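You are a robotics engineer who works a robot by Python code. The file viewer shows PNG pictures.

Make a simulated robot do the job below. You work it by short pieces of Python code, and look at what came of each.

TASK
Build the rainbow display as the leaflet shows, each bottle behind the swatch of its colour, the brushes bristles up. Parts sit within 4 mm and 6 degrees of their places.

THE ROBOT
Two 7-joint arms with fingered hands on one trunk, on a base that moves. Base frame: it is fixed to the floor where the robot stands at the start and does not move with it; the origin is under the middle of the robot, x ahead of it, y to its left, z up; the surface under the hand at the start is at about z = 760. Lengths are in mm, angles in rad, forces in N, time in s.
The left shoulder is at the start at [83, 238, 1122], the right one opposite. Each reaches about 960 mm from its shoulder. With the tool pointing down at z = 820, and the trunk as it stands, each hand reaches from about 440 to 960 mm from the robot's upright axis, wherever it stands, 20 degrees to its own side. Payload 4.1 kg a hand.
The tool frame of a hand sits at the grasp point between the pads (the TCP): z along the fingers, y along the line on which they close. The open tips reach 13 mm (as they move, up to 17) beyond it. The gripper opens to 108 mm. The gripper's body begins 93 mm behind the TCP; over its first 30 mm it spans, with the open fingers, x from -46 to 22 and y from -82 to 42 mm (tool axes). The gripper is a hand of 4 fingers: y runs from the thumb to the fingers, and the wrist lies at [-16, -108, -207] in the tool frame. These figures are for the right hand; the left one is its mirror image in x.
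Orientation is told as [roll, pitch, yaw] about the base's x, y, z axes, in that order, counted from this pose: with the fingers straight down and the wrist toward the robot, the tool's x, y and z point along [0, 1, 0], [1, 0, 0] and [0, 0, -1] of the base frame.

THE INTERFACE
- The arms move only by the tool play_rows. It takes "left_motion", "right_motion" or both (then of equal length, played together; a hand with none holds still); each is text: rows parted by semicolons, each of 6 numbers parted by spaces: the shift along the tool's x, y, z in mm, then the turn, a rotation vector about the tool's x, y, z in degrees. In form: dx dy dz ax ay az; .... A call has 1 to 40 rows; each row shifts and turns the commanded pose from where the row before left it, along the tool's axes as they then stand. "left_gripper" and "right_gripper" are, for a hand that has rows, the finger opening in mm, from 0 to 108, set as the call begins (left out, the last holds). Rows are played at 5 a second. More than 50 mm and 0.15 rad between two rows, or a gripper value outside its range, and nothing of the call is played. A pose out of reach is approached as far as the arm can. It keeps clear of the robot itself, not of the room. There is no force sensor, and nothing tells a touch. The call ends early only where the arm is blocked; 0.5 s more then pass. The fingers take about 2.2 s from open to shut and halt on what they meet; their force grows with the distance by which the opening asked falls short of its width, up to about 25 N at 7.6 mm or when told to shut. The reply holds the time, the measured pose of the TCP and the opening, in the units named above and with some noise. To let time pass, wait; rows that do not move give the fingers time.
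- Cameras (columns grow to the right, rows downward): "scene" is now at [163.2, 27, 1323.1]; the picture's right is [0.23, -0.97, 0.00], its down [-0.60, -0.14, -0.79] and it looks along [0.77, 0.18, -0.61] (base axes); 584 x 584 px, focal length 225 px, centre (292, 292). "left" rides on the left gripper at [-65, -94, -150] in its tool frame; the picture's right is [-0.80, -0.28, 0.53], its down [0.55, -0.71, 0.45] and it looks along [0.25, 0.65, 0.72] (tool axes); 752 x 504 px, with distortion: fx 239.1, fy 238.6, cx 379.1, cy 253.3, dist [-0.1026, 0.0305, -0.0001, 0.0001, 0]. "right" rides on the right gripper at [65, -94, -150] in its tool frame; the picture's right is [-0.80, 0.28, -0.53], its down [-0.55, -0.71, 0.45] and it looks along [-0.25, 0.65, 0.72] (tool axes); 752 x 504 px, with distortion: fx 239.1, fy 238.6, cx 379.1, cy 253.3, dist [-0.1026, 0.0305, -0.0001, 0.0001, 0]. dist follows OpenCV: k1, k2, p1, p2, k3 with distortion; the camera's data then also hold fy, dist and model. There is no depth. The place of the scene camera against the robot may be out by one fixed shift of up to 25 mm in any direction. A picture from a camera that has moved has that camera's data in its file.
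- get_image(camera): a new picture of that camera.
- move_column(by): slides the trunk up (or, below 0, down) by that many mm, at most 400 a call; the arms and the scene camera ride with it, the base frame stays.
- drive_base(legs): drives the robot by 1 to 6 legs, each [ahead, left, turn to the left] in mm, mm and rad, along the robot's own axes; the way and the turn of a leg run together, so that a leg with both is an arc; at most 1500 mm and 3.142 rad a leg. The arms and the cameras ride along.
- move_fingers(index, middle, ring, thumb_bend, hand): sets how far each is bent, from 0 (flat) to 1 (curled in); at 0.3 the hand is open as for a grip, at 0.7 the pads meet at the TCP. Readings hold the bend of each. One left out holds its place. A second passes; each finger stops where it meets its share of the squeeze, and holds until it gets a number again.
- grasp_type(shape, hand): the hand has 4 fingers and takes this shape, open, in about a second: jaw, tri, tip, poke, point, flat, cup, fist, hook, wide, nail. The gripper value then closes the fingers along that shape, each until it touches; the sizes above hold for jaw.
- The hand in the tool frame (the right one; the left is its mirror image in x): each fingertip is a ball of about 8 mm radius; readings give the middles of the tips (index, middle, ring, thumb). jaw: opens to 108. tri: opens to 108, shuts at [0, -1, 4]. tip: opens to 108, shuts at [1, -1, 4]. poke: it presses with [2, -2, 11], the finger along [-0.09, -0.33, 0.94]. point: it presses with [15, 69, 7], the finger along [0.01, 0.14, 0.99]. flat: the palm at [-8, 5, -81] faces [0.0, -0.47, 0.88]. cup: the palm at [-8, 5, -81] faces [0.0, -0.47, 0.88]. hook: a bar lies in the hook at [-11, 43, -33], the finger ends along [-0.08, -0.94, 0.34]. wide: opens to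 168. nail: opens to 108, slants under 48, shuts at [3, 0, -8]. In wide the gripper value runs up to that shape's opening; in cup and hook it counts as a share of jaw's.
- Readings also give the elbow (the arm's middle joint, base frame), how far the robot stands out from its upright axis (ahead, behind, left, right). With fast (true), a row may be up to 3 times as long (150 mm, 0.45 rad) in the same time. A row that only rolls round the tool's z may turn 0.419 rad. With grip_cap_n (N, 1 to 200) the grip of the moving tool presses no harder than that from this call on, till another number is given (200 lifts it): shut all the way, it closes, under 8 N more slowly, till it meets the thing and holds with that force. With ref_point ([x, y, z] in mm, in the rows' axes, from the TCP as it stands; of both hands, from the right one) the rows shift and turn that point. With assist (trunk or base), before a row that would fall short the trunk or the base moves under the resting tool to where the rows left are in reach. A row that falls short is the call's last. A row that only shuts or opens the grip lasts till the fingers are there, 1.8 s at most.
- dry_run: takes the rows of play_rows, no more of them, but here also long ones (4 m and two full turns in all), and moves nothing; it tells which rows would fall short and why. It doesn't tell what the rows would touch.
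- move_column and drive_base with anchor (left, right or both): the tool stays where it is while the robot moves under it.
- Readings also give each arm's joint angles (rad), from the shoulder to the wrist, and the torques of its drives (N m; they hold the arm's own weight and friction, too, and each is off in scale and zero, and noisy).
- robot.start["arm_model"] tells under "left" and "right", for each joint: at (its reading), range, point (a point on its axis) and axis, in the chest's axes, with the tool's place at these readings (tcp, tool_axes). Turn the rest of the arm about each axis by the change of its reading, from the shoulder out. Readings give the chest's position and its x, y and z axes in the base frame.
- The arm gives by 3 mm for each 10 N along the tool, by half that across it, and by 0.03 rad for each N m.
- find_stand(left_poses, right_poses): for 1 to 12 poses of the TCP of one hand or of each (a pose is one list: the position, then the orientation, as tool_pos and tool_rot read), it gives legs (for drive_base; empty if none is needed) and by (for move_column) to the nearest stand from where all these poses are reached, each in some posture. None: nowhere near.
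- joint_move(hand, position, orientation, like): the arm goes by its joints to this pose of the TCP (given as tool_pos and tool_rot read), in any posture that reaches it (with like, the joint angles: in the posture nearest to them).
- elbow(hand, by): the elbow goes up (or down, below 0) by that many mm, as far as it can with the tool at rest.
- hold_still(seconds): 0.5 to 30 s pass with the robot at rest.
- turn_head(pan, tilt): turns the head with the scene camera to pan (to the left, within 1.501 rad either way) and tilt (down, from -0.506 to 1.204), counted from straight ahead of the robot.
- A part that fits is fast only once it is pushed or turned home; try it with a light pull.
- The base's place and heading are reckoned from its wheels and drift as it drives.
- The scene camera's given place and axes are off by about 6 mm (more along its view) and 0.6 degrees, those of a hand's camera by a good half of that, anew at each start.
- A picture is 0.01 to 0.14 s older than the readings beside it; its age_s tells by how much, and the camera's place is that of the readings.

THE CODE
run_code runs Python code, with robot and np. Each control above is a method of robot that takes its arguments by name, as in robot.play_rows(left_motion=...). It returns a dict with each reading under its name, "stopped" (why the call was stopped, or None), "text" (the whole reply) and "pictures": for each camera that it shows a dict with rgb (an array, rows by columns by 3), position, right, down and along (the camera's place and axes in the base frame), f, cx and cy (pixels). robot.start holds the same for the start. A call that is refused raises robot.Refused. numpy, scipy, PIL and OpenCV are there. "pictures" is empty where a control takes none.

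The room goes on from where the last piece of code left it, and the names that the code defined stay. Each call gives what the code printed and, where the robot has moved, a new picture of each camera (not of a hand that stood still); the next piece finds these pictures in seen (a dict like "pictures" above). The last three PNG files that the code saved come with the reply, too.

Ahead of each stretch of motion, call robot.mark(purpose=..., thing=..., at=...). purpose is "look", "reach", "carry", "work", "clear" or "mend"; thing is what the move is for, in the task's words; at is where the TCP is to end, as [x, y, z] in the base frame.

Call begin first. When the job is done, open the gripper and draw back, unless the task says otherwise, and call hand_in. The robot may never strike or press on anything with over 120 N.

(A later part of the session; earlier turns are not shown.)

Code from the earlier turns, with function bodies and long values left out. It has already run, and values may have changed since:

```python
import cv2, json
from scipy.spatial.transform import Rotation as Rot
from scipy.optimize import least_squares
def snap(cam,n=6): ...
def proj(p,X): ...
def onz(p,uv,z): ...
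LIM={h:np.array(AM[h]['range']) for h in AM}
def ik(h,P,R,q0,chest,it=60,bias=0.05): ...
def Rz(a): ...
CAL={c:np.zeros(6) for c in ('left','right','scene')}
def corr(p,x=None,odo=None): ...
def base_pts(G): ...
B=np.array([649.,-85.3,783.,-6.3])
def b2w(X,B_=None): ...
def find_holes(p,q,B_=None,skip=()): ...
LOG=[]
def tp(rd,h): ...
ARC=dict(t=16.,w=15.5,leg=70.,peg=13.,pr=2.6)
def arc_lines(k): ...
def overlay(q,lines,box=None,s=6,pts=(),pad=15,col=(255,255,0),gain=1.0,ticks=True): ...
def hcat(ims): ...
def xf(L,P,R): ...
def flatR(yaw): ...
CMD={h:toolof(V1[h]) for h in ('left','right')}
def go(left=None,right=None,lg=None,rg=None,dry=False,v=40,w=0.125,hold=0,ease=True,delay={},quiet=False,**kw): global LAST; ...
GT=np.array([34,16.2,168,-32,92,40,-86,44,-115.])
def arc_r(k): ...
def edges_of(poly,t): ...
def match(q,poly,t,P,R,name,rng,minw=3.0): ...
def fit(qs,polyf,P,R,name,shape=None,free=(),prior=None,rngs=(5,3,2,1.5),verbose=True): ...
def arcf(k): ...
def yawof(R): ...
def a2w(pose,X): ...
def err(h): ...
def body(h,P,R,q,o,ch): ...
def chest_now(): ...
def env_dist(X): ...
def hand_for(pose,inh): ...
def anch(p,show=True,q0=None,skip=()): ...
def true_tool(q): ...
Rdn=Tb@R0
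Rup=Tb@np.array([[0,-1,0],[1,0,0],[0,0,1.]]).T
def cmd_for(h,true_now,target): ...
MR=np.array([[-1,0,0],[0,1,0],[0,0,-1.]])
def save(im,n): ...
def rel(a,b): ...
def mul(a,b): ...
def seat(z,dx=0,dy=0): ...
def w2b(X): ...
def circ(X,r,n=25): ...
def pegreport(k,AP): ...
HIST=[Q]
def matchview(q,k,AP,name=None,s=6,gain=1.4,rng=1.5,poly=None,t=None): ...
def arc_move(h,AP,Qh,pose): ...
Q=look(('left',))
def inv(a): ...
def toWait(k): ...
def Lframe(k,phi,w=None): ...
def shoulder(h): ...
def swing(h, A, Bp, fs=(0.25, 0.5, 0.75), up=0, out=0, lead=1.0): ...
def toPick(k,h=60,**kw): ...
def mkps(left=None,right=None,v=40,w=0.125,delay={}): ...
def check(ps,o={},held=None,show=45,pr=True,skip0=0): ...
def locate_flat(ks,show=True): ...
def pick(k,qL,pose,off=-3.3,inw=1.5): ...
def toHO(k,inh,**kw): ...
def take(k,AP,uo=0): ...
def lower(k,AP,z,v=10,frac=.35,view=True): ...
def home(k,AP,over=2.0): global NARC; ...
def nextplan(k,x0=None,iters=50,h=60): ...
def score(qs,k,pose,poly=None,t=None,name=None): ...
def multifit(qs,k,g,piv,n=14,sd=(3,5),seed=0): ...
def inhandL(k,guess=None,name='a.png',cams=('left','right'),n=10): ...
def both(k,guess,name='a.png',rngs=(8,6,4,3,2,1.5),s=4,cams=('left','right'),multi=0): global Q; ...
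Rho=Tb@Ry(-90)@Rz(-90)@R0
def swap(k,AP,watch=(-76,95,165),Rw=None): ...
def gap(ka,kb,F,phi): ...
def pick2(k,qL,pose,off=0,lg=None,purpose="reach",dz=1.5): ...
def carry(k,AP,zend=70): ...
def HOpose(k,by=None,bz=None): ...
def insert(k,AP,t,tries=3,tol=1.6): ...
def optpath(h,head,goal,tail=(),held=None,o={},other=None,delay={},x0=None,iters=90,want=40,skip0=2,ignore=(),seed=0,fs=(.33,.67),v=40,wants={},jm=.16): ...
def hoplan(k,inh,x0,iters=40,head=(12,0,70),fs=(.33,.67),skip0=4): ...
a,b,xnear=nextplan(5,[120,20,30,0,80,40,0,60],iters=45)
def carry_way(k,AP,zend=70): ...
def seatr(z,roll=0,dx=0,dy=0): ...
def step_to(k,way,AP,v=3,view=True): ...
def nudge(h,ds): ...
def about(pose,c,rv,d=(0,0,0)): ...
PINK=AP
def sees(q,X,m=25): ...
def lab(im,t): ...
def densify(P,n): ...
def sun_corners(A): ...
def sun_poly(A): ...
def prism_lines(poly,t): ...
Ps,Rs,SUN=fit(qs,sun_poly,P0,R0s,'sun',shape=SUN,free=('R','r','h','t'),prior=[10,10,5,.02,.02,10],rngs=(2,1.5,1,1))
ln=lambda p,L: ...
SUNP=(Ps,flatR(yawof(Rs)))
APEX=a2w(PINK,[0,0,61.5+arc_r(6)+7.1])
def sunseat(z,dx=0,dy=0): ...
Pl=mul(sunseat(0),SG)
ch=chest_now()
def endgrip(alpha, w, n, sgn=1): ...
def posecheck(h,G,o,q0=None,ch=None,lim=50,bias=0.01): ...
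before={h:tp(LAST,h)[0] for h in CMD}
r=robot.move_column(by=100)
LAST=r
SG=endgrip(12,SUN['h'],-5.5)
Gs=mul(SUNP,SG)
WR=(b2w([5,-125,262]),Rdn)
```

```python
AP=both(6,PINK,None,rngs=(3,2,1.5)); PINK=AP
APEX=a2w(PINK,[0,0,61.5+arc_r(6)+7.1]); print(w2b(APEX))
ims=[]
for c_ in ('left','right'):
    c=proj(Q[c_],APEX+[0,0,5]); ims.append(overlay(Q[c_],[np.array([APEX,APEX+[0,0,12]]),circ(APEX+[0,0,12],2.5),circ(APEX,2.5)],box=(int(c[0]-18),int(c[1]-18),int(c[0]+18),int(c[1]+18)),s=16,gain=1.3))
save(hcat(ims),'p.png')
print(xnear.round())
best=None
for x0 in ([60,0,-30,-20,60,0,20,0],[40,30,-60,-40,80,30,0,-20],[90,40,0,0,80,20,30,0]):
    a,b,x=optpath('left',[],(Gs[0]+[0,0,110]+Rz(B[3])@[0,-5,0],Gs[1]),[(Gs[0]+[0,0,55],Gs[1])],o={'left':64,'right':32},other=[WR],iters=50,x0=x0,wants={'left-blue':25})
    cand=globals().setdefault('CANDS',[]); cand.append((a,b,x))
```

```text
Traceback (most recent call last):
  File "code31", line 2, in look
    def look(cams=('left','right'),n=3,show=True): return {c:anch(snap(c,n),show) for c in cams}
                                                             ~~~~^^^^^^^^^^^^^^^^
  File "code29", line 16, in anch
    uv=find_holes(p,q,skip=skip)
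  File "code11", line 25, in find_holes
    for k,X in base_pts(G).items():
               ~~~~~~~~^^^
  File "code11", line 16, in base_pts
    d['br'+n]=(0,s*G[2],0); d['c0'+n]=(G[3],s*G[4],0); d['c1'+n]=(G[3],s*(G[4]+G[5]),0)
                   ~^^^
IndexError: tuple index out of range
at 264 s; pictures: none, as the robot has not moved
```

```python
import types,dis,builtins
used={}
def names_of(co):
    s={i.argval for i in dis.get_instructions(co) if i.opname=='LOAD_GLOBAL'}
    for c_ in co.co_consts:
        if isinstance(c_,types.CodeType): s|=names_of(c_)
    return s
for n_,f_ in list(globals().items()):
    if isinstance(f_,types.FunctionType) and f_.__globals__ is globals():
        for g_ in names_of(f_.__code__):
            if not hasattr(builtins,g_) and not isinstance(globals().get(g_),(types.FunctionType,types.ModuleType)): used.setdefault(g_,[]).append(n_)
for k_,v_ in used.items(): print(k_,type(globals().get(k_)).__name__,v_[:6])
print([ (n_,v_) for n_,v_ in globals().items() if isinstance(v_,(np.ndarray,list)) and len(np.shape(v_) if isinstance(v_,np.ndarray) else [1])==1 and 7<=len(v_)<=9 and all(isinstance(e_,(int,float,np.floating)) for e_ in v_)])
```

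```text
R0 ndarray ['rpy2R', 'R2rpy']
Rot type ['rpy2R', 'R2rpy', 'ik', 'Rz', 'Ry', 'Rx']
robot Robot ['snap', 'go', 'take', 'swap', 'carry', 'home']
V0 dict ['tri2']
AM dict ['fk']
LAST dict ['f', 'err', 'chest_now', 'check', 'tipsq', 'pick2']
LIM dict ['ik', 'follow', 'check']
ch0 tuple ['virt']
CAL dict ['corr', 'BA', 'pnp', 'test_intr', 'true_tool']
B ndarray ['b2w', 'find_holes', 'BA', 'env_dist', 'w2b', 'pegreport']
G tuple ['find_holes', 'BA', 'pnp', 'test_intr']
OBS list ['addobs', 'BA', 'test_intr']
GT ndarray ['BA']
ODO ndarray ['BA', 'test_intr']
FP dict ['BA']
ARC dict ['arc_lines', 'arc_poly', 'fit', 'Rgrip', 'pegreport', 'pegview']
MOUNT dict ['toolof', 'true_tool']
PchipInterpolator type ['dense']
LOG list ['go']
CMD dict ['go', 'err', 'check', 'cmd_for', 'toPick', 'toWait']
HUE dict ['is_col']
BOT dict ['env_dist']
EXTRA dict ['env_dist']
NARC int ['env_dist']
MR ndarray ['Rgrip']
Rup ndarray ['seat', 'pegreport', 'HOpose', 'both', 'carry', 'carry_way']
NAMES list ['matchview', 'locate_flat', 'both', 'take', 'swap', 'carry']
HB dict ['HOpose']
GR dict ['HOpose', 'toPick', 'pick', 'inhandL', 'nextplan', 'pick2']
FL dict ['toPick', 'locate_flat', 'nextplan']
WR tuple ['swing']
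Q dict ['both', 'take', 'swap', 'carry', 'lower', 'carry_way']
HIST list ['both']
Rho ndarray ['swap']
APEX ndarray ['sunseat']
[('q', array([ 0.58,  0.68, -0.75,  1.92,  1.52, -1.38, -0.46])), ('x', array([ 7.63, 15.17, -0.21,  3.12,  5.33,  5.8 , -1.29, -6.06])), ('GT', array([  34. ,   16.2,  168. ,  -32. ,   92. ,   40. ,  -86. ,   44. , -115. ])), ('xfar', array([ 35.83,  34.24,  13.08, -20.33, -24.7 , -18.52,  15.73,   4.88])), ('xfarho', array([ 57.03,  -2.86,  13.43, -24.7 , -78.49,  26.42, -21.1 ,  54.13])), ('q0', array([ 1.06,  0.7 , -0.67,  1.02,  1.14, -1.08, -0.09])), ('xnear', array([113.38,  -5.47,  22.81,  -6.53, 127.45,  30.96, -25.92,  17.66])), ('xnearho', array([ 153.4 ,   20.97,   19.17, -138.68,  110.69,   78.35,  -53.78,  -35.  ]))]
at 264 s; pictures: none, as the robot has not moved
```

```python
G=GT.copy()
qo=HIST[-1]['right']; print({k:np.round(proj(qo,b2w(base_pts(G)[k]))-v,2).tolist() for k,v in qo['uv'].items()})
AP=both(6,PINK,None,rngs=(3,2,1.5)); PINK=AP
APEX=a2w(PINK,[0,0,61.5+arc_r(6)+7.1]); print(w2b(APEX))
ims=[]
for c_ in ('left','right'):
    c=proj(Q[c_],APEX+[0,0,5]); ims.append(overlay(Q[c_],[np.array([APEX,APEX+[0,0,12]]),circ(APEX+[0,0,12],2.5),circ(APEX,2.5)],box=(int(c[0]-18),int(c[1]-18),int(c[0]+18),int(c[1]+18)),s=16,gain=1.3))
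save(hcat(ims),'p.png')
CANDS=[]
for x0 in ([60,0,-30,-20,60,0,20,0],[110,0,20,0,120,30,-20,10]):
    CANDS.append(optpath('left',[],(Gs[0]+[0,0,110]+Rz(B[3])@[0,-5,0],Gs[1]),[(Gs[0]+[0,0,55],Gs[1])],o={'left':64,'right':32},other=[WR],iters=60,x0=x0,wants={'left-blue':25}))
```

```text
{'brL': [-0.09, 0.06], 'c0L': [0.16, -0.07], 'c1L': [-0.01, 0.02], 'c0R': [-0.03, 0.14], 'c1R': [0.05, 0.06], 'b1': [-0.02, -0.04], 's1': [-0.12, -0.05], 'b4': [0.03, 0.04], 'b5': [0.05, 0.02], 's5': [0.05, -0.04], 'b6': [0.07, -0.01], 's6': [-0.11, -0.1], 'b7': [0.08, 0.04]}
left only 2 holes
right 14 holes rms 0.06 shift [ 0.4   0.4  -0.43] [ 0.79 -0.91  1.11]
pink P [646.51 -77.59 789.39] n [181, 188] med [0.28, 0.16] sd [0.23 0.16 0.13 0.3  0.16 0.08] {} bias [-0.19 -0.14]
   at [-0.05 -0.44  0.19] tilt [ 0.38 -0.08  0.08]
[ -0.32  -1.77 199.99]
x [105.0, 55.0, -55.0, -6.0, 81.0, 11.0, -9.0, 24.0] cost 32.4
20 clear: {'left-blue': (27, 19, 17), 'left-rainbow': (40, 4, 1)} {'left': (0.16, 'j', 4, 'row', 1), 'right': (0.4, 'j', 4, 'row', 10)} {'left': [0.92, 0.96, -1.22, 2.1, 1.59, -0.9, -0.37], 'right': [1.34, 1.5, -1.22, 2.09, -1.93, 1.12, -2.11]}
20 rows: every row is in reach
x [104.0, -26.0, 23.0, -3.0, 50.0, 39.0, -41.0, 18.0] cost 35.1
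18 clear: {'left-blue': (27, 17, 17), 'left-rainbow': (39, 7, 0)} {'left': (0.16, 'j', 4, 'row', 8), 'right': (0.4, 'j', 4, 'row', 9)} {'left': [0.65, 0.81, -0.86, 2.09, 1.47, -1.22, -0.38], 'right': [1.34, 1.5, -1.21, 2.09, -1.93, 1.12, -2.11]}
18 rows: every row is in reach
at 264 s; pictures: scene, p.png
```

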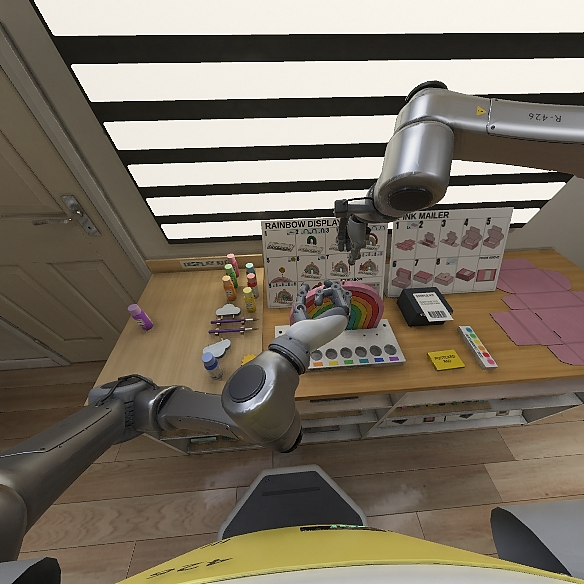

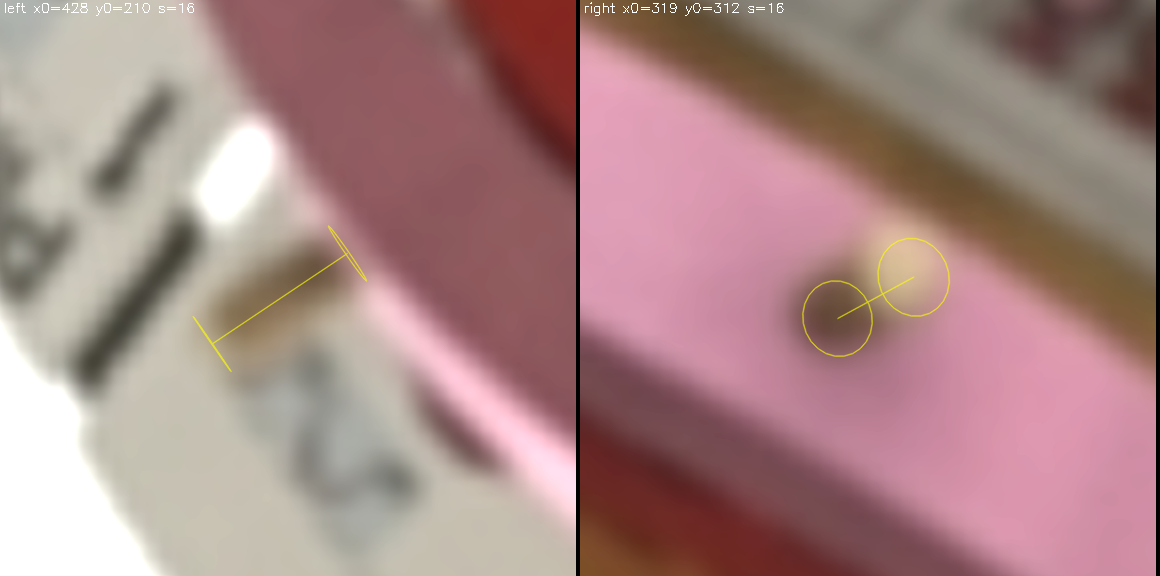

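```python
a,b,xsun=CANDS[1]
robot.mark(purpose="reach",thing="sun",at=Gs[0].tolist())
r=go(**a,lg=66)
def sunf(A): return sun_poly(A)
def fitp(qs,polyf,pose,name,shape,prior=(5,5,5,5,5,5),rngs=(5,3,2,1.5)):
    return fit(qs,polyf,*pose,name,shape=shape,prior=list(prior),rngs=rngs)[:2]
def pview(q,poly,t,pose,name,s=5,pad=25,extra=()):
    I,m,n_,cr=match(q,poly,t,*pose,name,1.5); L=xf(prism_lines(poly,t),*pose)+list(extra); uv=np.vstack([proj(q,l) for l in L]); H,W=q['rgb'].shape[:2]
    box=(int(max(0,uv[:,0].min()-pad)),int(max(0,uv[:,1].min()-pad)),int(min(W,uv[:,0].max()+pad)),int(min(H,uv[:,1].max()+pad)))
    im=np.ascontiguousarray(overlay(q,L,box=box,s=s,gain=1.25))
    for p_ in m: cv2.circle(im,tuple(int(v) for v in np.round((p_-box[:2])*s)),2,(255,0,0),-1)
    return im
qL=corr(snap('left',3))
S1=fitp([qL],sunf,SUNP,'sun',SUN,prior=(10,10,10,.02,.02,5)); print(S1[0]-SUNP[0],yawof(S1[1]))
save(pview(qL,sun_poly(SUN),SUN['t'],S1,'sun',s=7),'a.png'); print(r['left_fingertips'])
```

```text
left t 267.7 pos [585.7 188.9 837.7] err [-0.11 -1.64  0.46] rot err [ 0.05 -0.09  0.25] w 65.6 elbow [473.2, 583.5, 1012.9] q [ 0.63  0.8  -0.83  2.1   1.45 -1.24 -0.36]
right t 267.7 pos [ 635.1 -202.  1050.3] err [-1.99 -0.1  -0.9 ] rot err [ 0.17 -0.02  0.12] w 31.2 elbow [304.2, -453.2, 1300.8] q [ 1.28  1.51 -1.14  2.1  -1.93  1.14 -2.12]
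sun P [567.2  191.54 776.87] n [43] med [0.12] sd [0.29 1.3  3.06 0.05 0.05 0.59] {} bias [0.15]
[ 1.3  -1.41  0.14] -6.464638164943098
[[-9.4, 39.7, 4.5], [9.0, 40.4, 4.3], [27.3, -7.2, -59.4], [3.6, -40.6, 2.9]]
at 268 s; pictures: scene, right, left, a.png
```

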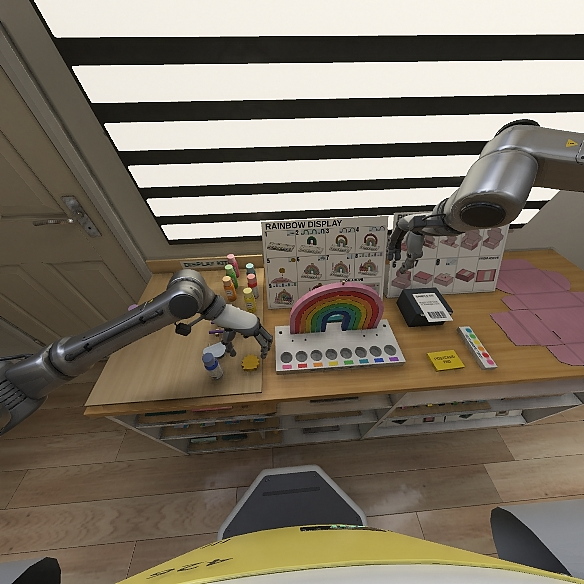

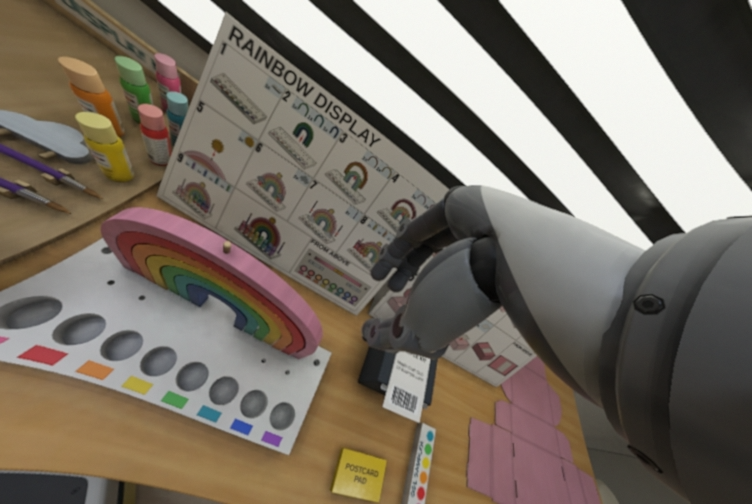

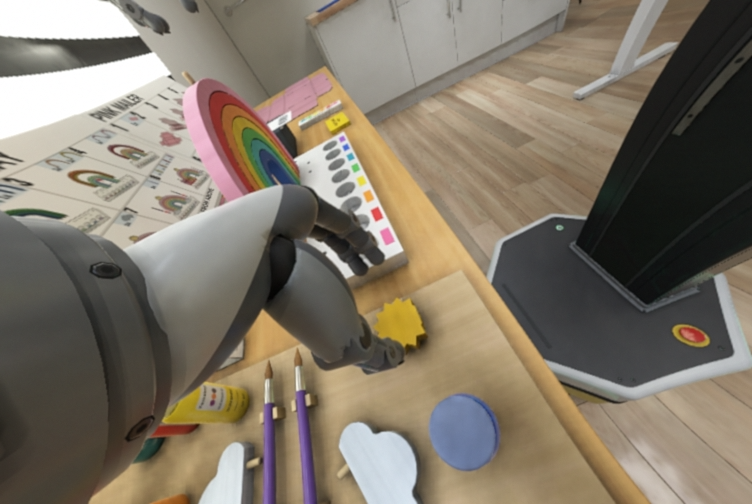

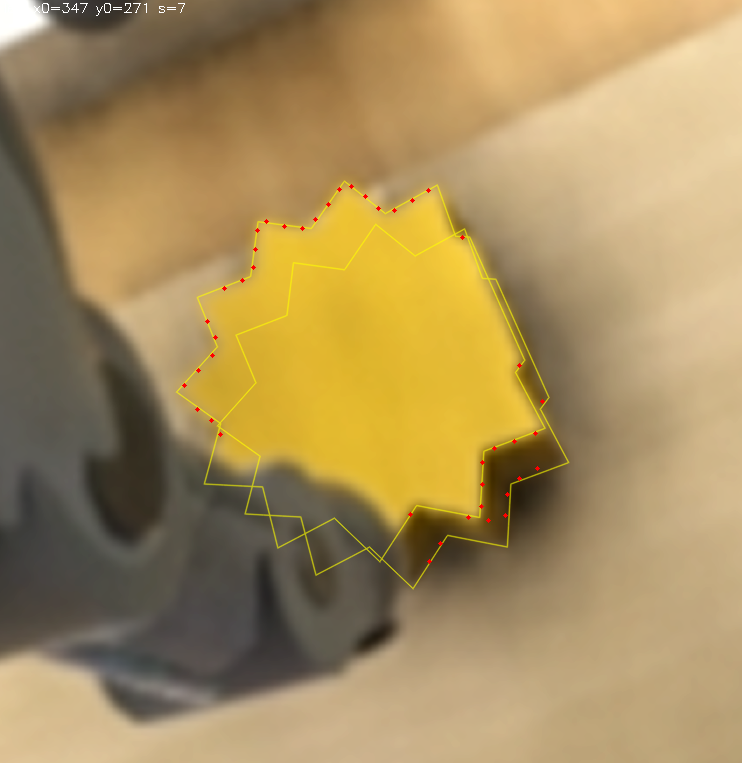

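```python
VS=qL
S1=(S1[0],flatR(yawof(S1[1]))); Gs=mul(S1,SG); TL_=true_tool(qL)
way=[cmd_for('left',TL_,(Gs[0]+[0,0,25],Gs[1])),cmd_for('left',TL_,(Gs[0]+[0,0,.3],Gs[1]))]
check(mkps(left=way,v=11),{'left':66})
r=go(left=way,v=11); print(r['left_fingertips'],r['left_joint torques'])
def tips_in(pose,h,r=None):
    r=LAST if r is None else r; P,R=tp(r,h); return (np.array(r[h+'_fingertips'])@R.T+P-pose[0])@pose[1]
print(tips_in(S1,'left').round(1))
qL=corr(snap('left',3)); S2=fitp([qL],sunf,S1,'sun',SUN,prior=(5,5,3,.02,.02,5)); print(tips_in(S2,'left').round(1))
save(pview(qL,sun_poly(SUN),SUN['t'],S2,'sun',s=6,pad=40),'a.png')
```

```text
8 clear: {'left-blue': (22, 3, 18), 'left-table': (-5, 7, 10), 'left-base': (17, 7, 11)} {'left': (0.43, 'j', 4, 'row', 0)} {'left': [0.59, 0.76, -0.89, 1.99, 1.41, -1.18, -0.48]}
left t 269.7 pos [588.6 190.2 782. ] err [ 1.68 -1.95 -0.35] rot err [ 0.   -0.19  0.22] w 65.6 elbow [461.6, 575.0, 992.8] q [ 0.58  0.76 -0.88  2.    1.4  -1.19 -0.46]
[[-9.4, 39.7, 4.5], [9.0, 40.4, 4.3], [27.3, -7.2, -59.4], [3.6, -40.6, 2.9]] [16.15, 6.51, 7.94, 5.55, -0.28, 0.68, -0.02]
[[ 38.6  -2.7  11.2]
 [ 39.3   0.9  29.3]
 [ -8.2 -57.6  60.4]
 [-41.7  -1.5  24.4]]
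sun P [566.05 193.72 776.99] n [59] med [0.28] sd [0.25 0.92 1.69 0.05 0.05 0.5 ] {} bias [0.25]
[[ 40.6  -2.5  12.8]
 [ 41.2   1.   30.8]
 [ -6.4 -57.5  61.7]
 [-39.7  -1.4  25.6]]
at 270 s; pictures: scene, left, a.png
```

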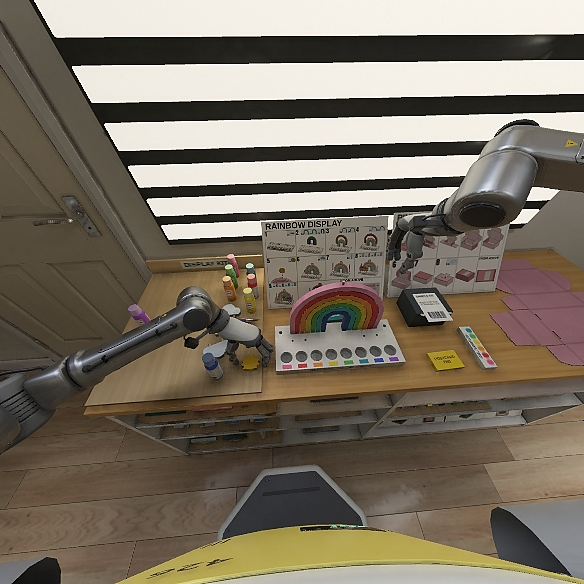

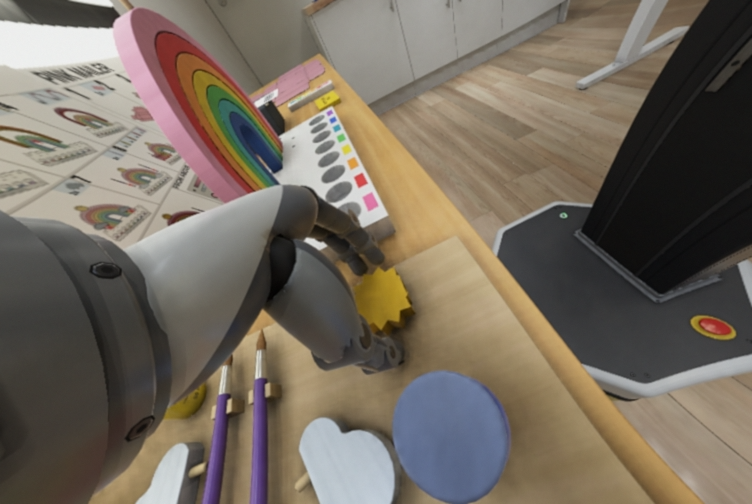

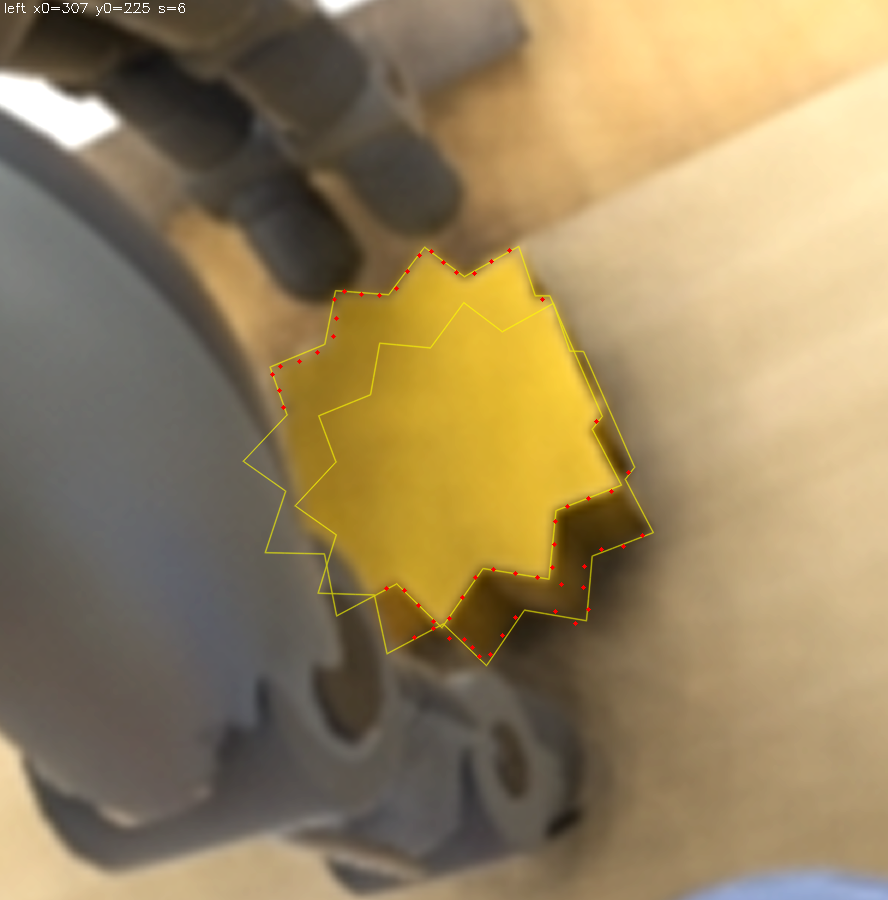

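```python
P,R=CMD['left']
r=go(left=[(P-2.4*S2[1][:,2],R)],v=3,lg=0,hold=4); print(r['left_fingertips'],r['left_width'])
qL=corr(snap('left',3)); S3=fitp([qL],sunf,S2,'sun',SUN,prior=(5,5,3,3,3,8),rngs=(6,4,3,2,1.5)); print(tips_in(S3,'left').round(1),np.degrees(Rot.from_matrix(S3[1]@S2[1].T).as_rotvec()))
save(pview(qL,sun_poly(SUN),SUN['t'],S3,'sun',s=6,pad=40),'a.png')
```

```text
left t 272.6 pos [585.6 188.9 783.9] err [ 1.07 -3.53  1.55] rot err [-0.28 -0.16  0.1 ] w 42.1 elbow [456.6, 579.7, 992.8] q [ 0.57  0.76 -0.88  2.01  1.39 -1.19 -0.46]
[[-9.8, 31.9, 4.2], [9.9, 31.7, 4.0], [26.6, -3.1, -70.9], [1.9, -28.3, 3.3]] 42.1
sun P [565.61 188.35 777.19] n [48] med [0.23] sd [0.25 1.02 1.73 1.54 2.3  0.86] {} bias [0.03]
[[ 28.8  -4.4  10.3]
 [ 27.8  -0.9  29.7]
 [ -7.3 -71.6  59.1]
 [-31.8  -3.8  19.8]] [-0.83  0.95 -2.03]
at 273 s; pictures: scene, left, a.png
```

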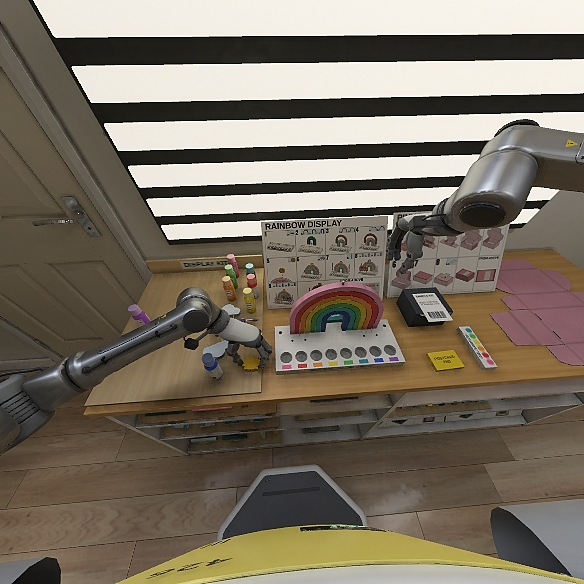

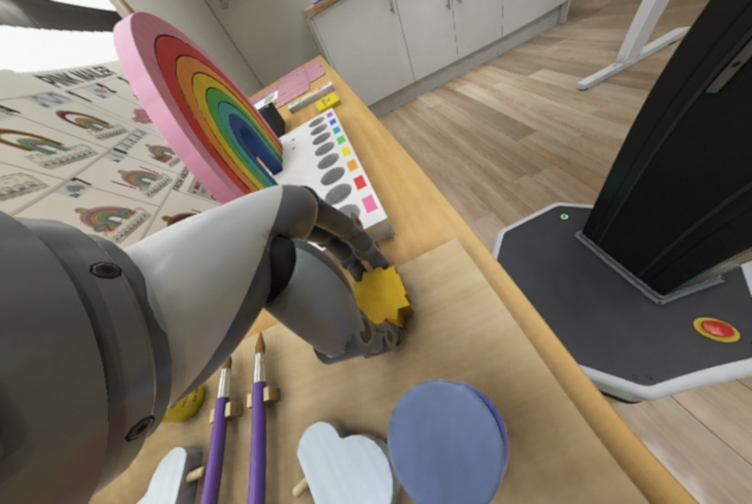

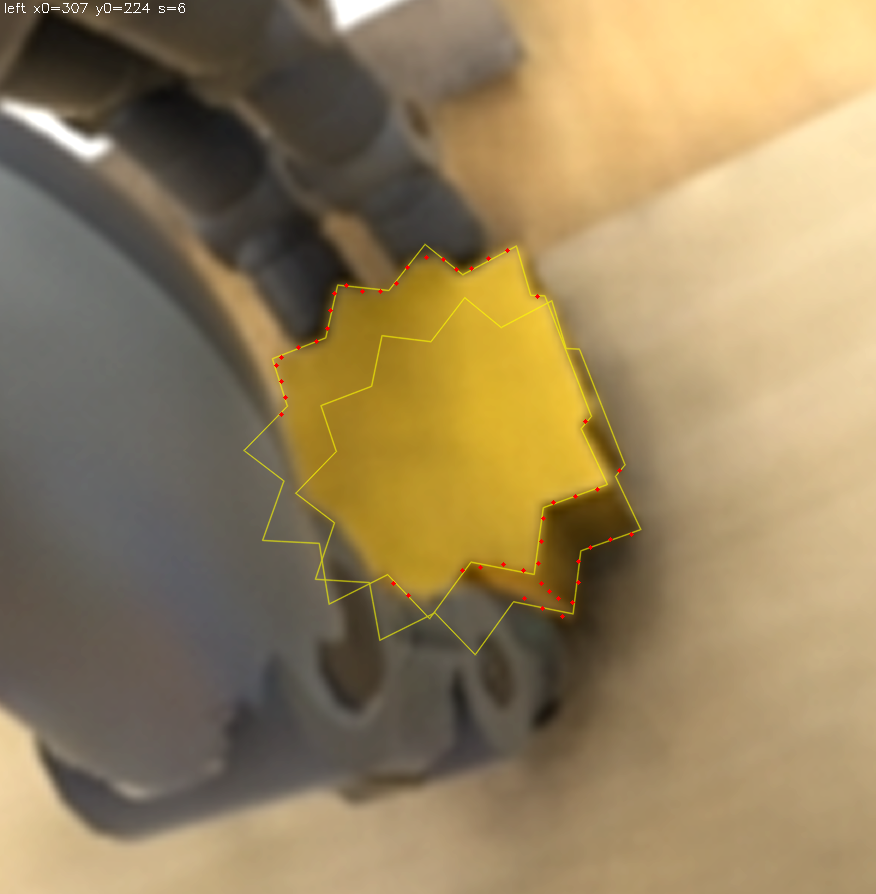

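```python
robot.mark(purpose="carry",thing="sun",at=mul(sunseat(0),SG)[0].tolist())
INS=rel(true_tool(qL),S3)
P,R=CMD['left']
r=go(left=[(P+[0,0,15],R),(P+[5,-4,60],R)],v=20); print(r['left_fingertips'],r['left_width'])
qL=corr(snap('left',3)); S4=fitp([qL],sunf,mul(true_tool(qL),INS),'sun',SUN,prior=(5,5,3,5,5,8),rngs=(6,4,3,2,1.5)); print(tips_in(S4,'left').round(1),np.degrees(Rot.from_matrix(S4[1]@S2[1].T).as_rotvec()))
INS=rel(true_tool(qL),S4)
save(pview(qL,sun_poly(SUN),SUN['t'],S4,'sun',s=6,pad=40),'a.png')
```

```text
left t 274.3 pos [590.  187.4 842.1] err [ 0.47 -1.03 -0.25] rot err [-0.05 -0.18  0.22] w 41.0 elbow [479.8, 581.3, 1016.3] q [ 0.64  0.8  -0.83  2.1   1.46 -1.25 -0.36]
[[-10.3, 30.2, 4.4], [9.5, 29.6, 3.8], [26.6, -3.1, -70.9], [2.1, -30.0, 3.0]] 41.0
sun P [569.74 189.16 833.59] n [44] med [0.15] sd [0.22 0.91 1.59 1.25 1.47 0.6 ] {} bias [0.01]
[[ 29.4  -5.9  10.4]
 [ 27.9  -2.8  29.9]
 [ -4.5 -73.7  59.3]
 [-31.3  -6.2  20.4]] [-1.13  1.28 -2.16]
at 274 s; pictures: scene, left, a.png
```

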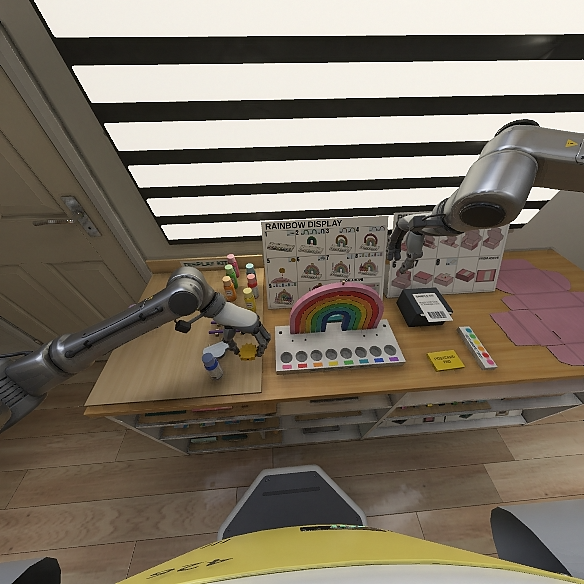

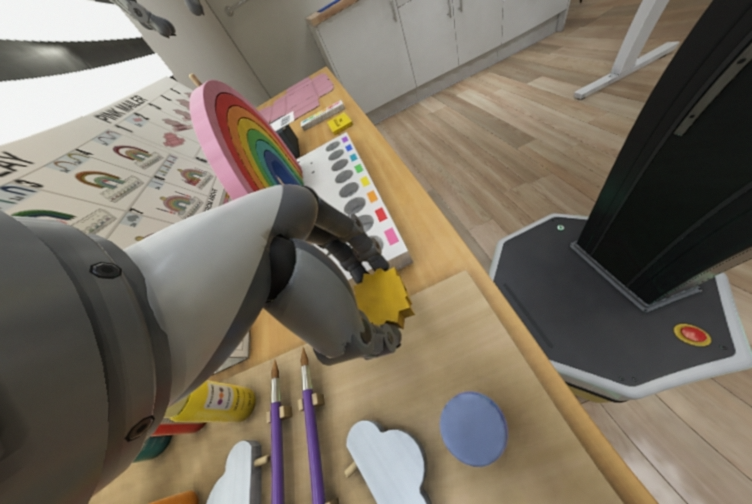

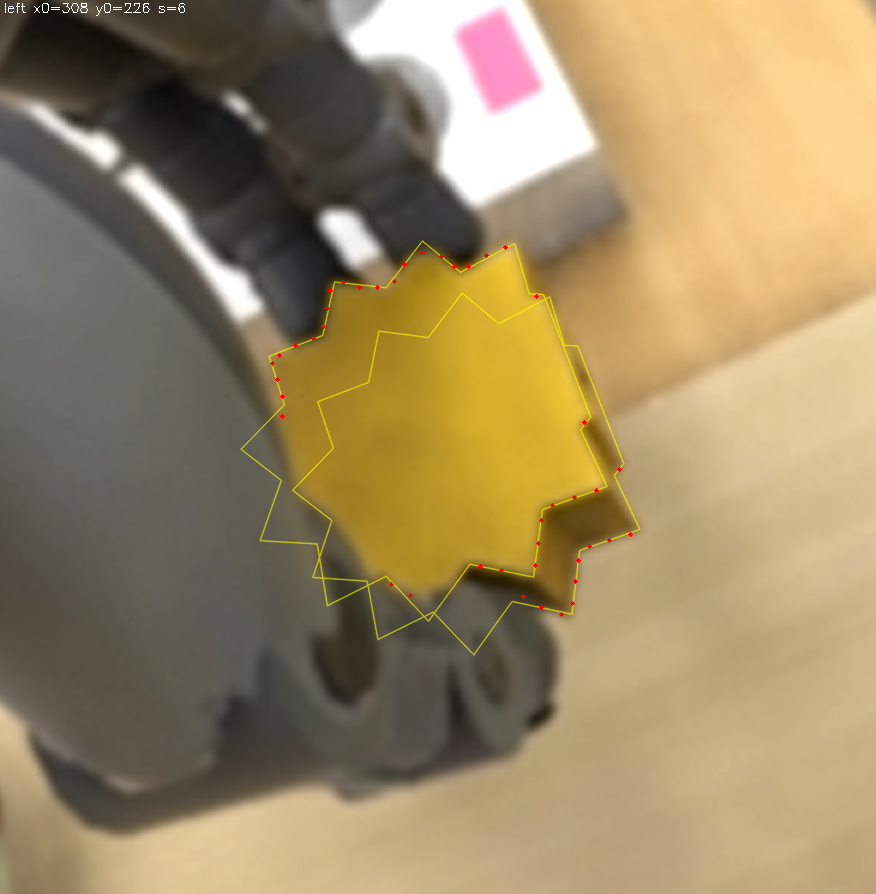

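```python
APEX=b2w([0,-.5,200.3])
def prism_pts(poly,t,inh): return np.vstack(xf(prism_lines(poly,t),*inh))
goal=hand_for(sunseat(26),INS); pre=hand_for(sunseat(48,-20,15),INS)
P,R=CMD['left']; CANDS=[]
for x0 in ([40,10,10,0,40,10,20,0],[0,0,30,0,0,0,30,0]):
    CANDS.append(optpath('left',[(P+[8,-4,45],R)],pre,[goal],held=('left',prism_pts(sun_poly(SUN),SUN['t'],INS)),o={'left':48},iters=60,x0=x0,wants={'left-blue':35,'held-rainbow':25,'left-rainbow':30},skip0=3))
```

```text
x [29.0, 5.0, 1.0, 0.0, 34.0, 6.0, 20.0, 3.0] cost 32.9
18 clear: {'left-rainbow': (30, 9, 0), 'held-rainbow': (26, 17, 66)} {'left': (0.16, 'j', 4, 'row', 9)} {'left': [0.85, 0.24, -1.34, 2.02, -0.47, -1.21, -0.12]}
18 rows: every row is in reach
x [2.0, -32.0, 30.0, 1.0, 12.0, -9.0, 10.0, -14.0] cost 32.4
18 clear: {'left-rainbow': (30, 9, 0), 'held-rainbow': (24, 9, 81)} {'left': (0.16, 'j', 4, 'row', 7)} {'left': [0.92, 0.27, -1.4, 2.02, -0.46, -1.24, -0.03]}
18 rows: every row is in reach
at 274 s; pictures: scene
```

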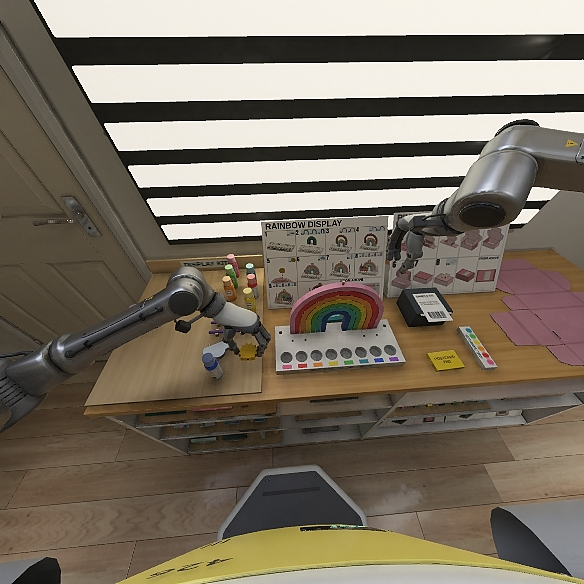

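```python
a,b,x=CANDS[0]
r=go(**a); print(r['left_fingertips'])
def camfit(p,q0,polyf,pose,name,shape,uv=None,rngs=(6,4,3,2,1.5)):
    # anchor a camera on a part of known pose (plus the board holes it sees)
    x=np.zeros(6); bp=base_pts(G); ks=list(uv or {}); 
    for rng in rngs:
        q=corr(p,CAL[p['cam']]+x); poly=polyf(shape); I,m,n_,cr=match(q,poly,shape['t'],*pose,name,rng); X=(edges_of(poly,shape['t'])[0]@pose[1].T+pose[0])[I]
        def f(x):
            q=corr(p,CAL[p['cam']]+x); o=[((proj(q,X)-m)*n_).sum(1)/.5,x[:3]/1.5,x[3:]/4]
            if ks: o.append(((proj(q,b2w(np.array([bp[k] for k in ks])))-np.array([uv[k] for k in ks]))/.15).ravel())
            return np.concatenate(o)
        x=least_squares(f,x,loss='soft_l1',f_scale=1.5).x
    q=corr(p,CAL[p['cam']]+x); q['dx']=x; print('  anchored on',name,len(I),'pts +',len(ks),'holes, shift',q['position']-corr(p)['position'],x[3:]); return q
def sunlook(guess,name='a.png'):
    global Q,PINK,APEX
    qR=anch(snap('right',3)); PINK=fit([qR],arcf(6),*PINK,'pink',prior=[.3,.5,.2,.1,1,.1],rngs=(3,2,1.5),verbose=False)[:2]
    APEX=a2w(PINK,[0,0,61.5+arc_r(6)+7.1])
    p=snap('left',3); uv=find_holes(p,corr(p)); qL=camfit(p,None,arcf(6),PINK,'pink',ARC,uv)
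    Q={'left':qL,'right':qR}; HIST.append(Q)
    S=fitp([qL,qR],sunf,guess(Q) if callable(guess) else guess,'sun',SUN,rngs=(4,3,2,1.5))
    print('apex',w2b(APEX),'sun vs peg',(S[0]-APEX)@Rz(B[3]),'tilt',np.degrees(Rz(B[3]).T@Rot.from_matrix(S[1]@Rup.T).as_rotvec()))
    ex=[np.array([APEX,APEX+[0,0,12]]),circ(APEX+[0,0,12],2.5),circ(S[0],3.2)]
    save(hcat([pview(q,sun_poly(SUN),SUN['t'],S,'sun',s=8,pad=16,extra=ex) for q in Q.values()]),name); return S
S=sunlook(lambda Q: mul(true_tool(Q['left']),INS))
```

```text
left t 278.4 pos [ 639.   -77.  1035.3] err [-0.21 -2.01 -0.55] rot err [-0.03 -0.12  0.17] w 40.7 elbow [518.8, 359.3, 971.6] q [ 0.84  0.23 -1.34  2.02 -0.48 -1.22 -0.14]
[[-9.0, 28.5, 4.6], [7.7, 29.9, 3.9], [26.6, -3.1, -70.9], [2.1, -30.0, 3.0]]
right 10 holes rms 0.12 shift [0.28 0.99 0.44] [ 1.41  0.97 -0.4 ]
  anchored on pink 139 pts + 2 holes, shift [ 0.65 -0.44 -0.39] [-2.7   1.39 -0.9 ]
sun P [ 648.93  -77.37 1013.98] n [19, 58] med [0.44, 0.16] sd [0.26 0.25 0.2  0.58 0.73 0.69] {} bias [-0.01  0.7 ]
apex [ -0.52  -1.56 200.04] sun vs peg [ 2.85  1.62 24.74] tilt [ 1.21 -5.98 -0.37]
at 278 s; pictures: scene, left, a.png
```

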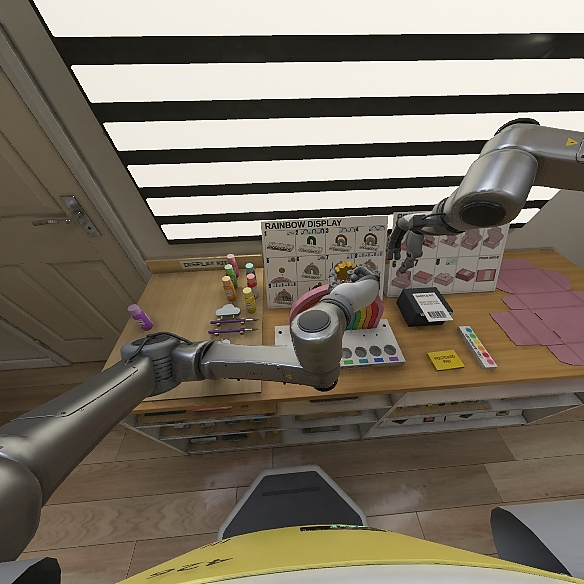

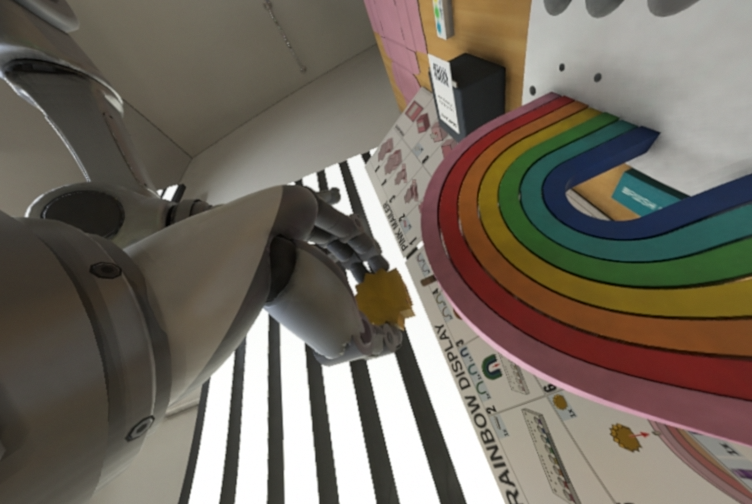

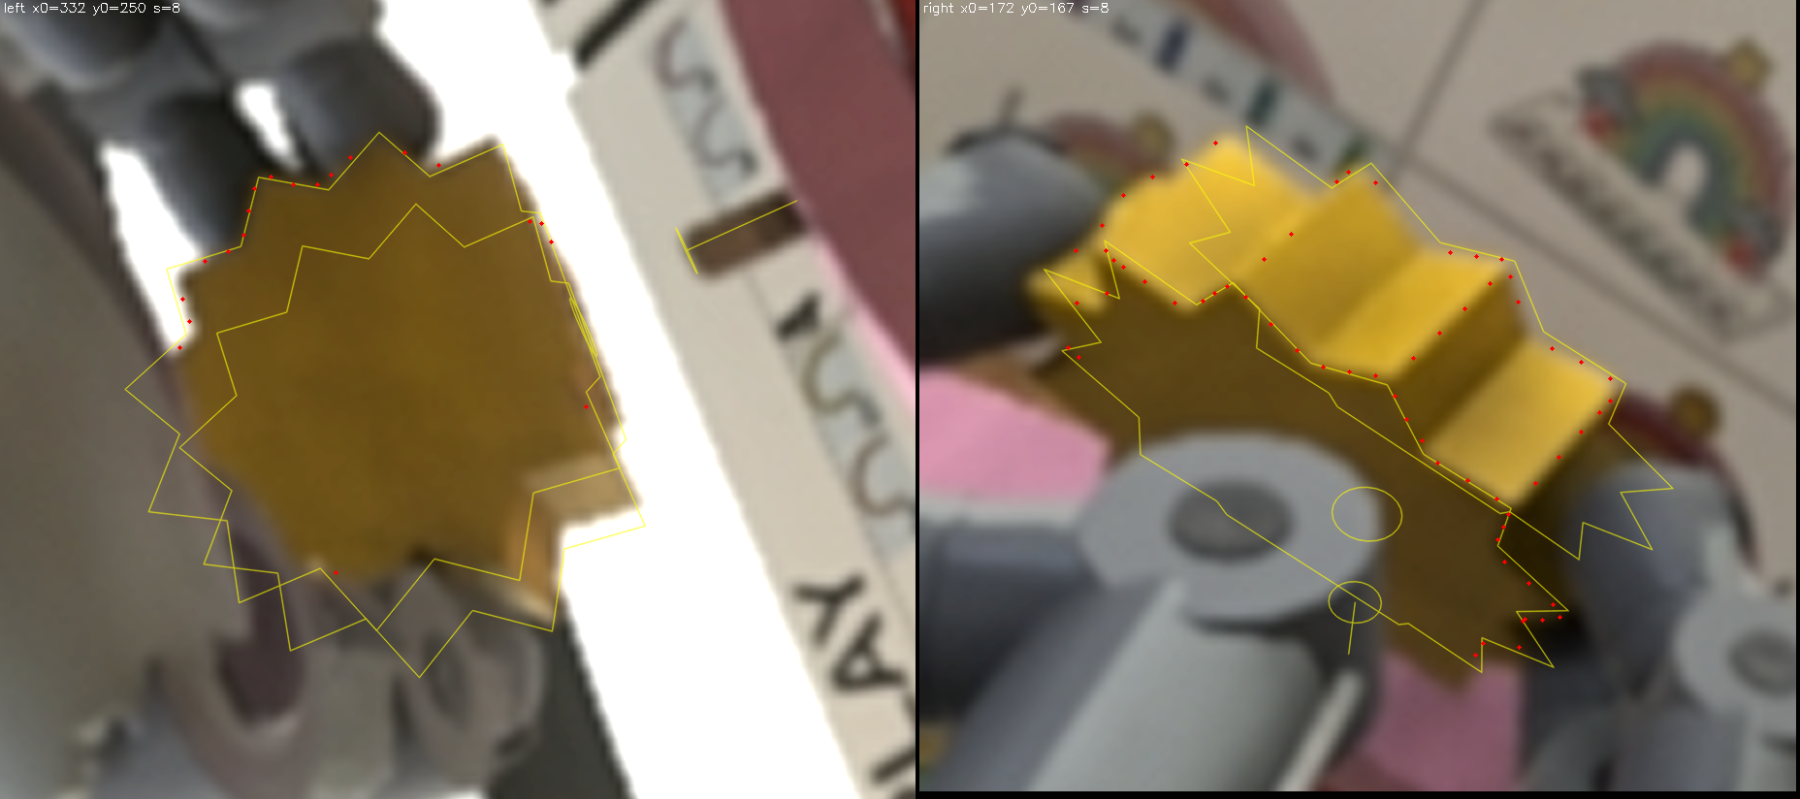

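```python
q1=HIST[-2]['right']; q2=HIST[-3]['right']
for z in (211,212,213):
    print(z,w2b(onz(q1,np.array([339.0,328.4]),789.2+z)),w2b(onz(q2,np.array([396.2,295.6]),789.2+z)))
pL=snap('left',5); pR=snap('right',5); qR=anch(pR); qL0=corr(pL)
g=mul(true_tool(qL0),INS)
print('guess',w2b(g[0]),np.degrees(Rz(B[3]).T@Rot.from_matrix(g[1]@Rup.T).as_rotvec()))
ims=[]
for q_ in (qL0,qR):
    c=proj(q_,g[0]+[0,0,12]); box=(int(c[0]-45),int(c[1]-45),int(c[0]+45),int(c[1]+45))
    ims.append(overlay(q_,xf(prism_lines(sun_poly(SUN),SUN['t']),*g)+xf(arc_lines(6),*seat(.3)),box=box,s=10,gain=1.5))
save(hcat(ims),'a.png')
```

```text
211 [  0.48  -0.86 211.  ] [  0.38  -0.72 211.  ]
212 [  0.04  -0.56 212.  ] [ -0.4  -0.2 212. ]
213 [ -0.4   -0.27 213.  ] [ -1.18   0.32 213.  ]
right 10 holes rms 0.12 shift [0.28 1.02 0.46] [ 1.39  1.02 -0.45]
guess [  0.55  -2.7  225.72] [ 0.1  -0.14  0.2 ]
at 278 s; pictures: a.png
```

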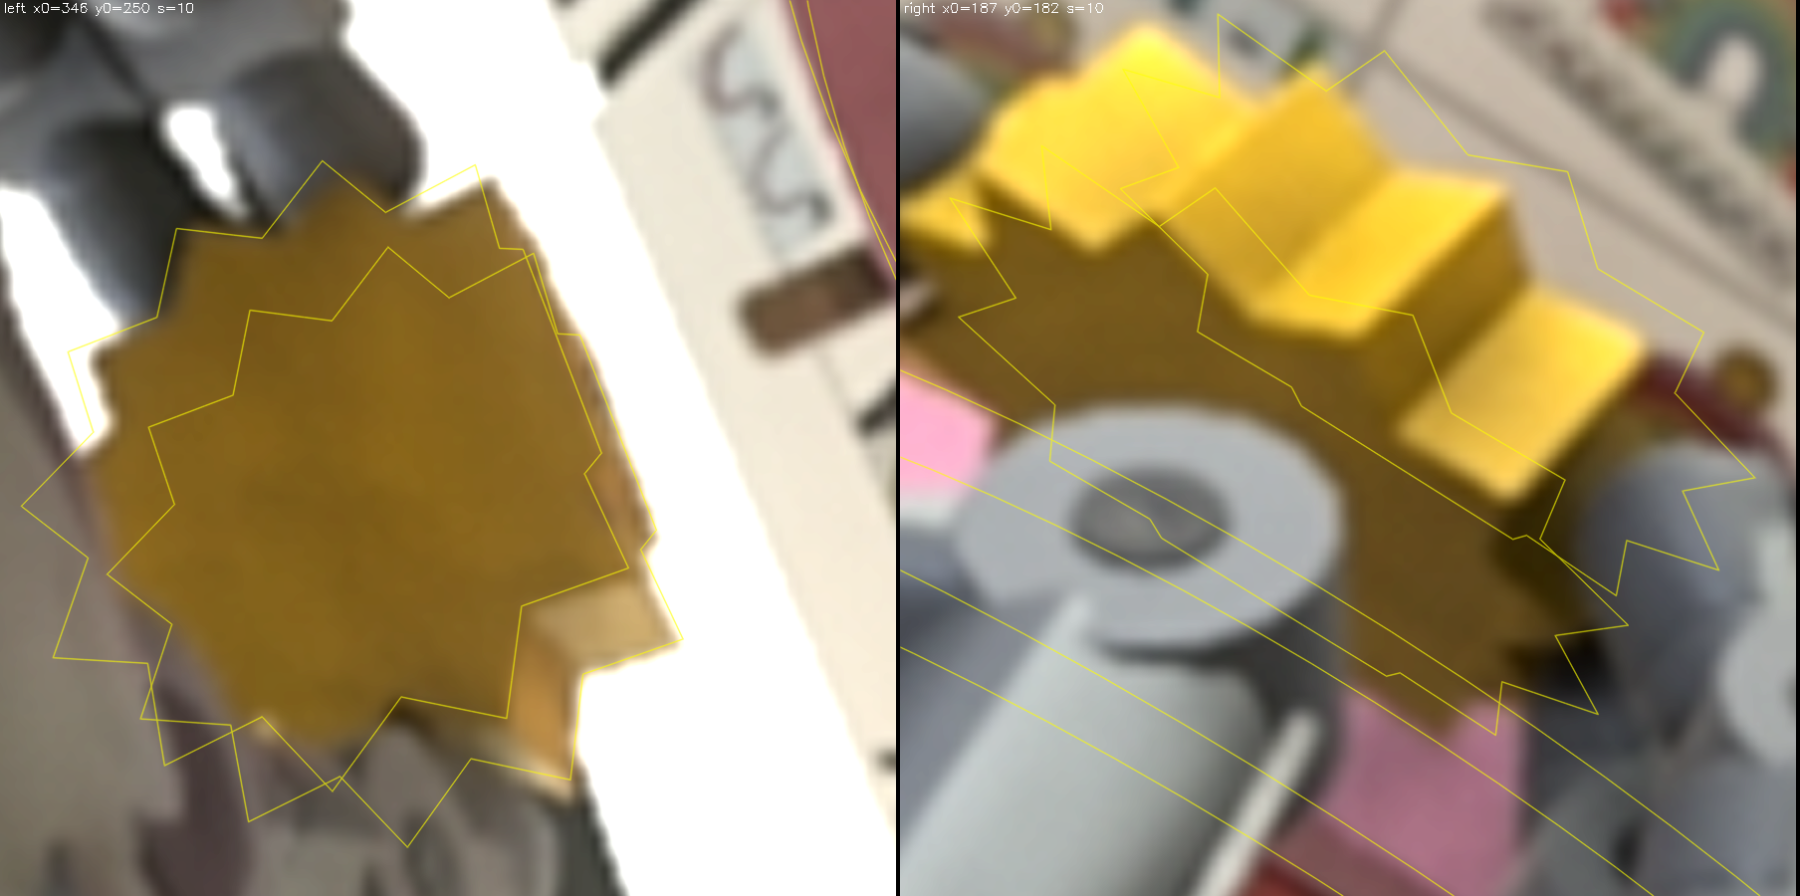

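```python
PEG=b2w([.3,-.75,211.3]); APEX=PEG-[0,0,11.2]
PINK=(b2w([.1,-.8,.4]),Rup)
def sunlook(guess,name='a.png',rngs=(4,3,2,1.5,1.2)):
    global Q
    p=snap('right',4); qR=camfit(p,None,arcf(6),PINK,'pink',ARC,find_holes(p,corr(p)),rngs=(3,2,1.5))
    p=snap('left',4); qL=camfit(p,None,arcf(6),PINK,'pink',ARC,find_holes(p,corr(p)))
    Q={'left':qL,'right':qR}; HIST.append(Q); g=guess(Q) if callable(guess) else guess
    S=fitp([qL,qR],sunf,g,'sun',SUN,rngs=rngs); S=fitp([qL,qR],sunf,S,'sun',SUN,rngs=(2,1.5,1.2))
    print('sun vs peg',(S[0]-APEX)@Rz(B[3]),'tilt',np.degrees(Rz(B[3]).T@Rot.from_matrix(S[1]@Rup.T).as_rotvec()))
    ex=[np.array([APEX,PEG]),circ(PEG,2.5),circ(S[0],3.2)]
    save(hcat([pview(q,sun_poly(SUN),SUN['t'],S,'sun',s=8,pad=16,extra=ex) for q in Q.values()]),name); return S
S=sunlook((b2w([-2,1.8,224.5]),g[1]))
```

```text
anchored on pink 80 pts + 10 holes, shift [1.18 0.61 0.48] [-0.45 -0.53 -0.28]
  anchored on pink 146 pts + 2 holes, shift [ 0.94 -0.41 -0.05] [-0.5   1.13 -0.24]
sun P [ 645.4   -77.2  1013.18] n [17, 69] med [0.26, 0.18] sd [0.25 0.34 0.28 0.86 0.65 0.54] {} bias [ 0.24 -0.01]
sun P [ 645.36  -77.1  1013.21] n [17, 68] med [0.28, 0.18] sd [0.25 0.3  0.26 0.75 0.64 0.51] {} bias [0.24 0.01]
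sun vs peg [-1.56  0.67 23.91] tilt [ 1.02 -0.65  1.55]
at 278 s; pictures: a.png
```

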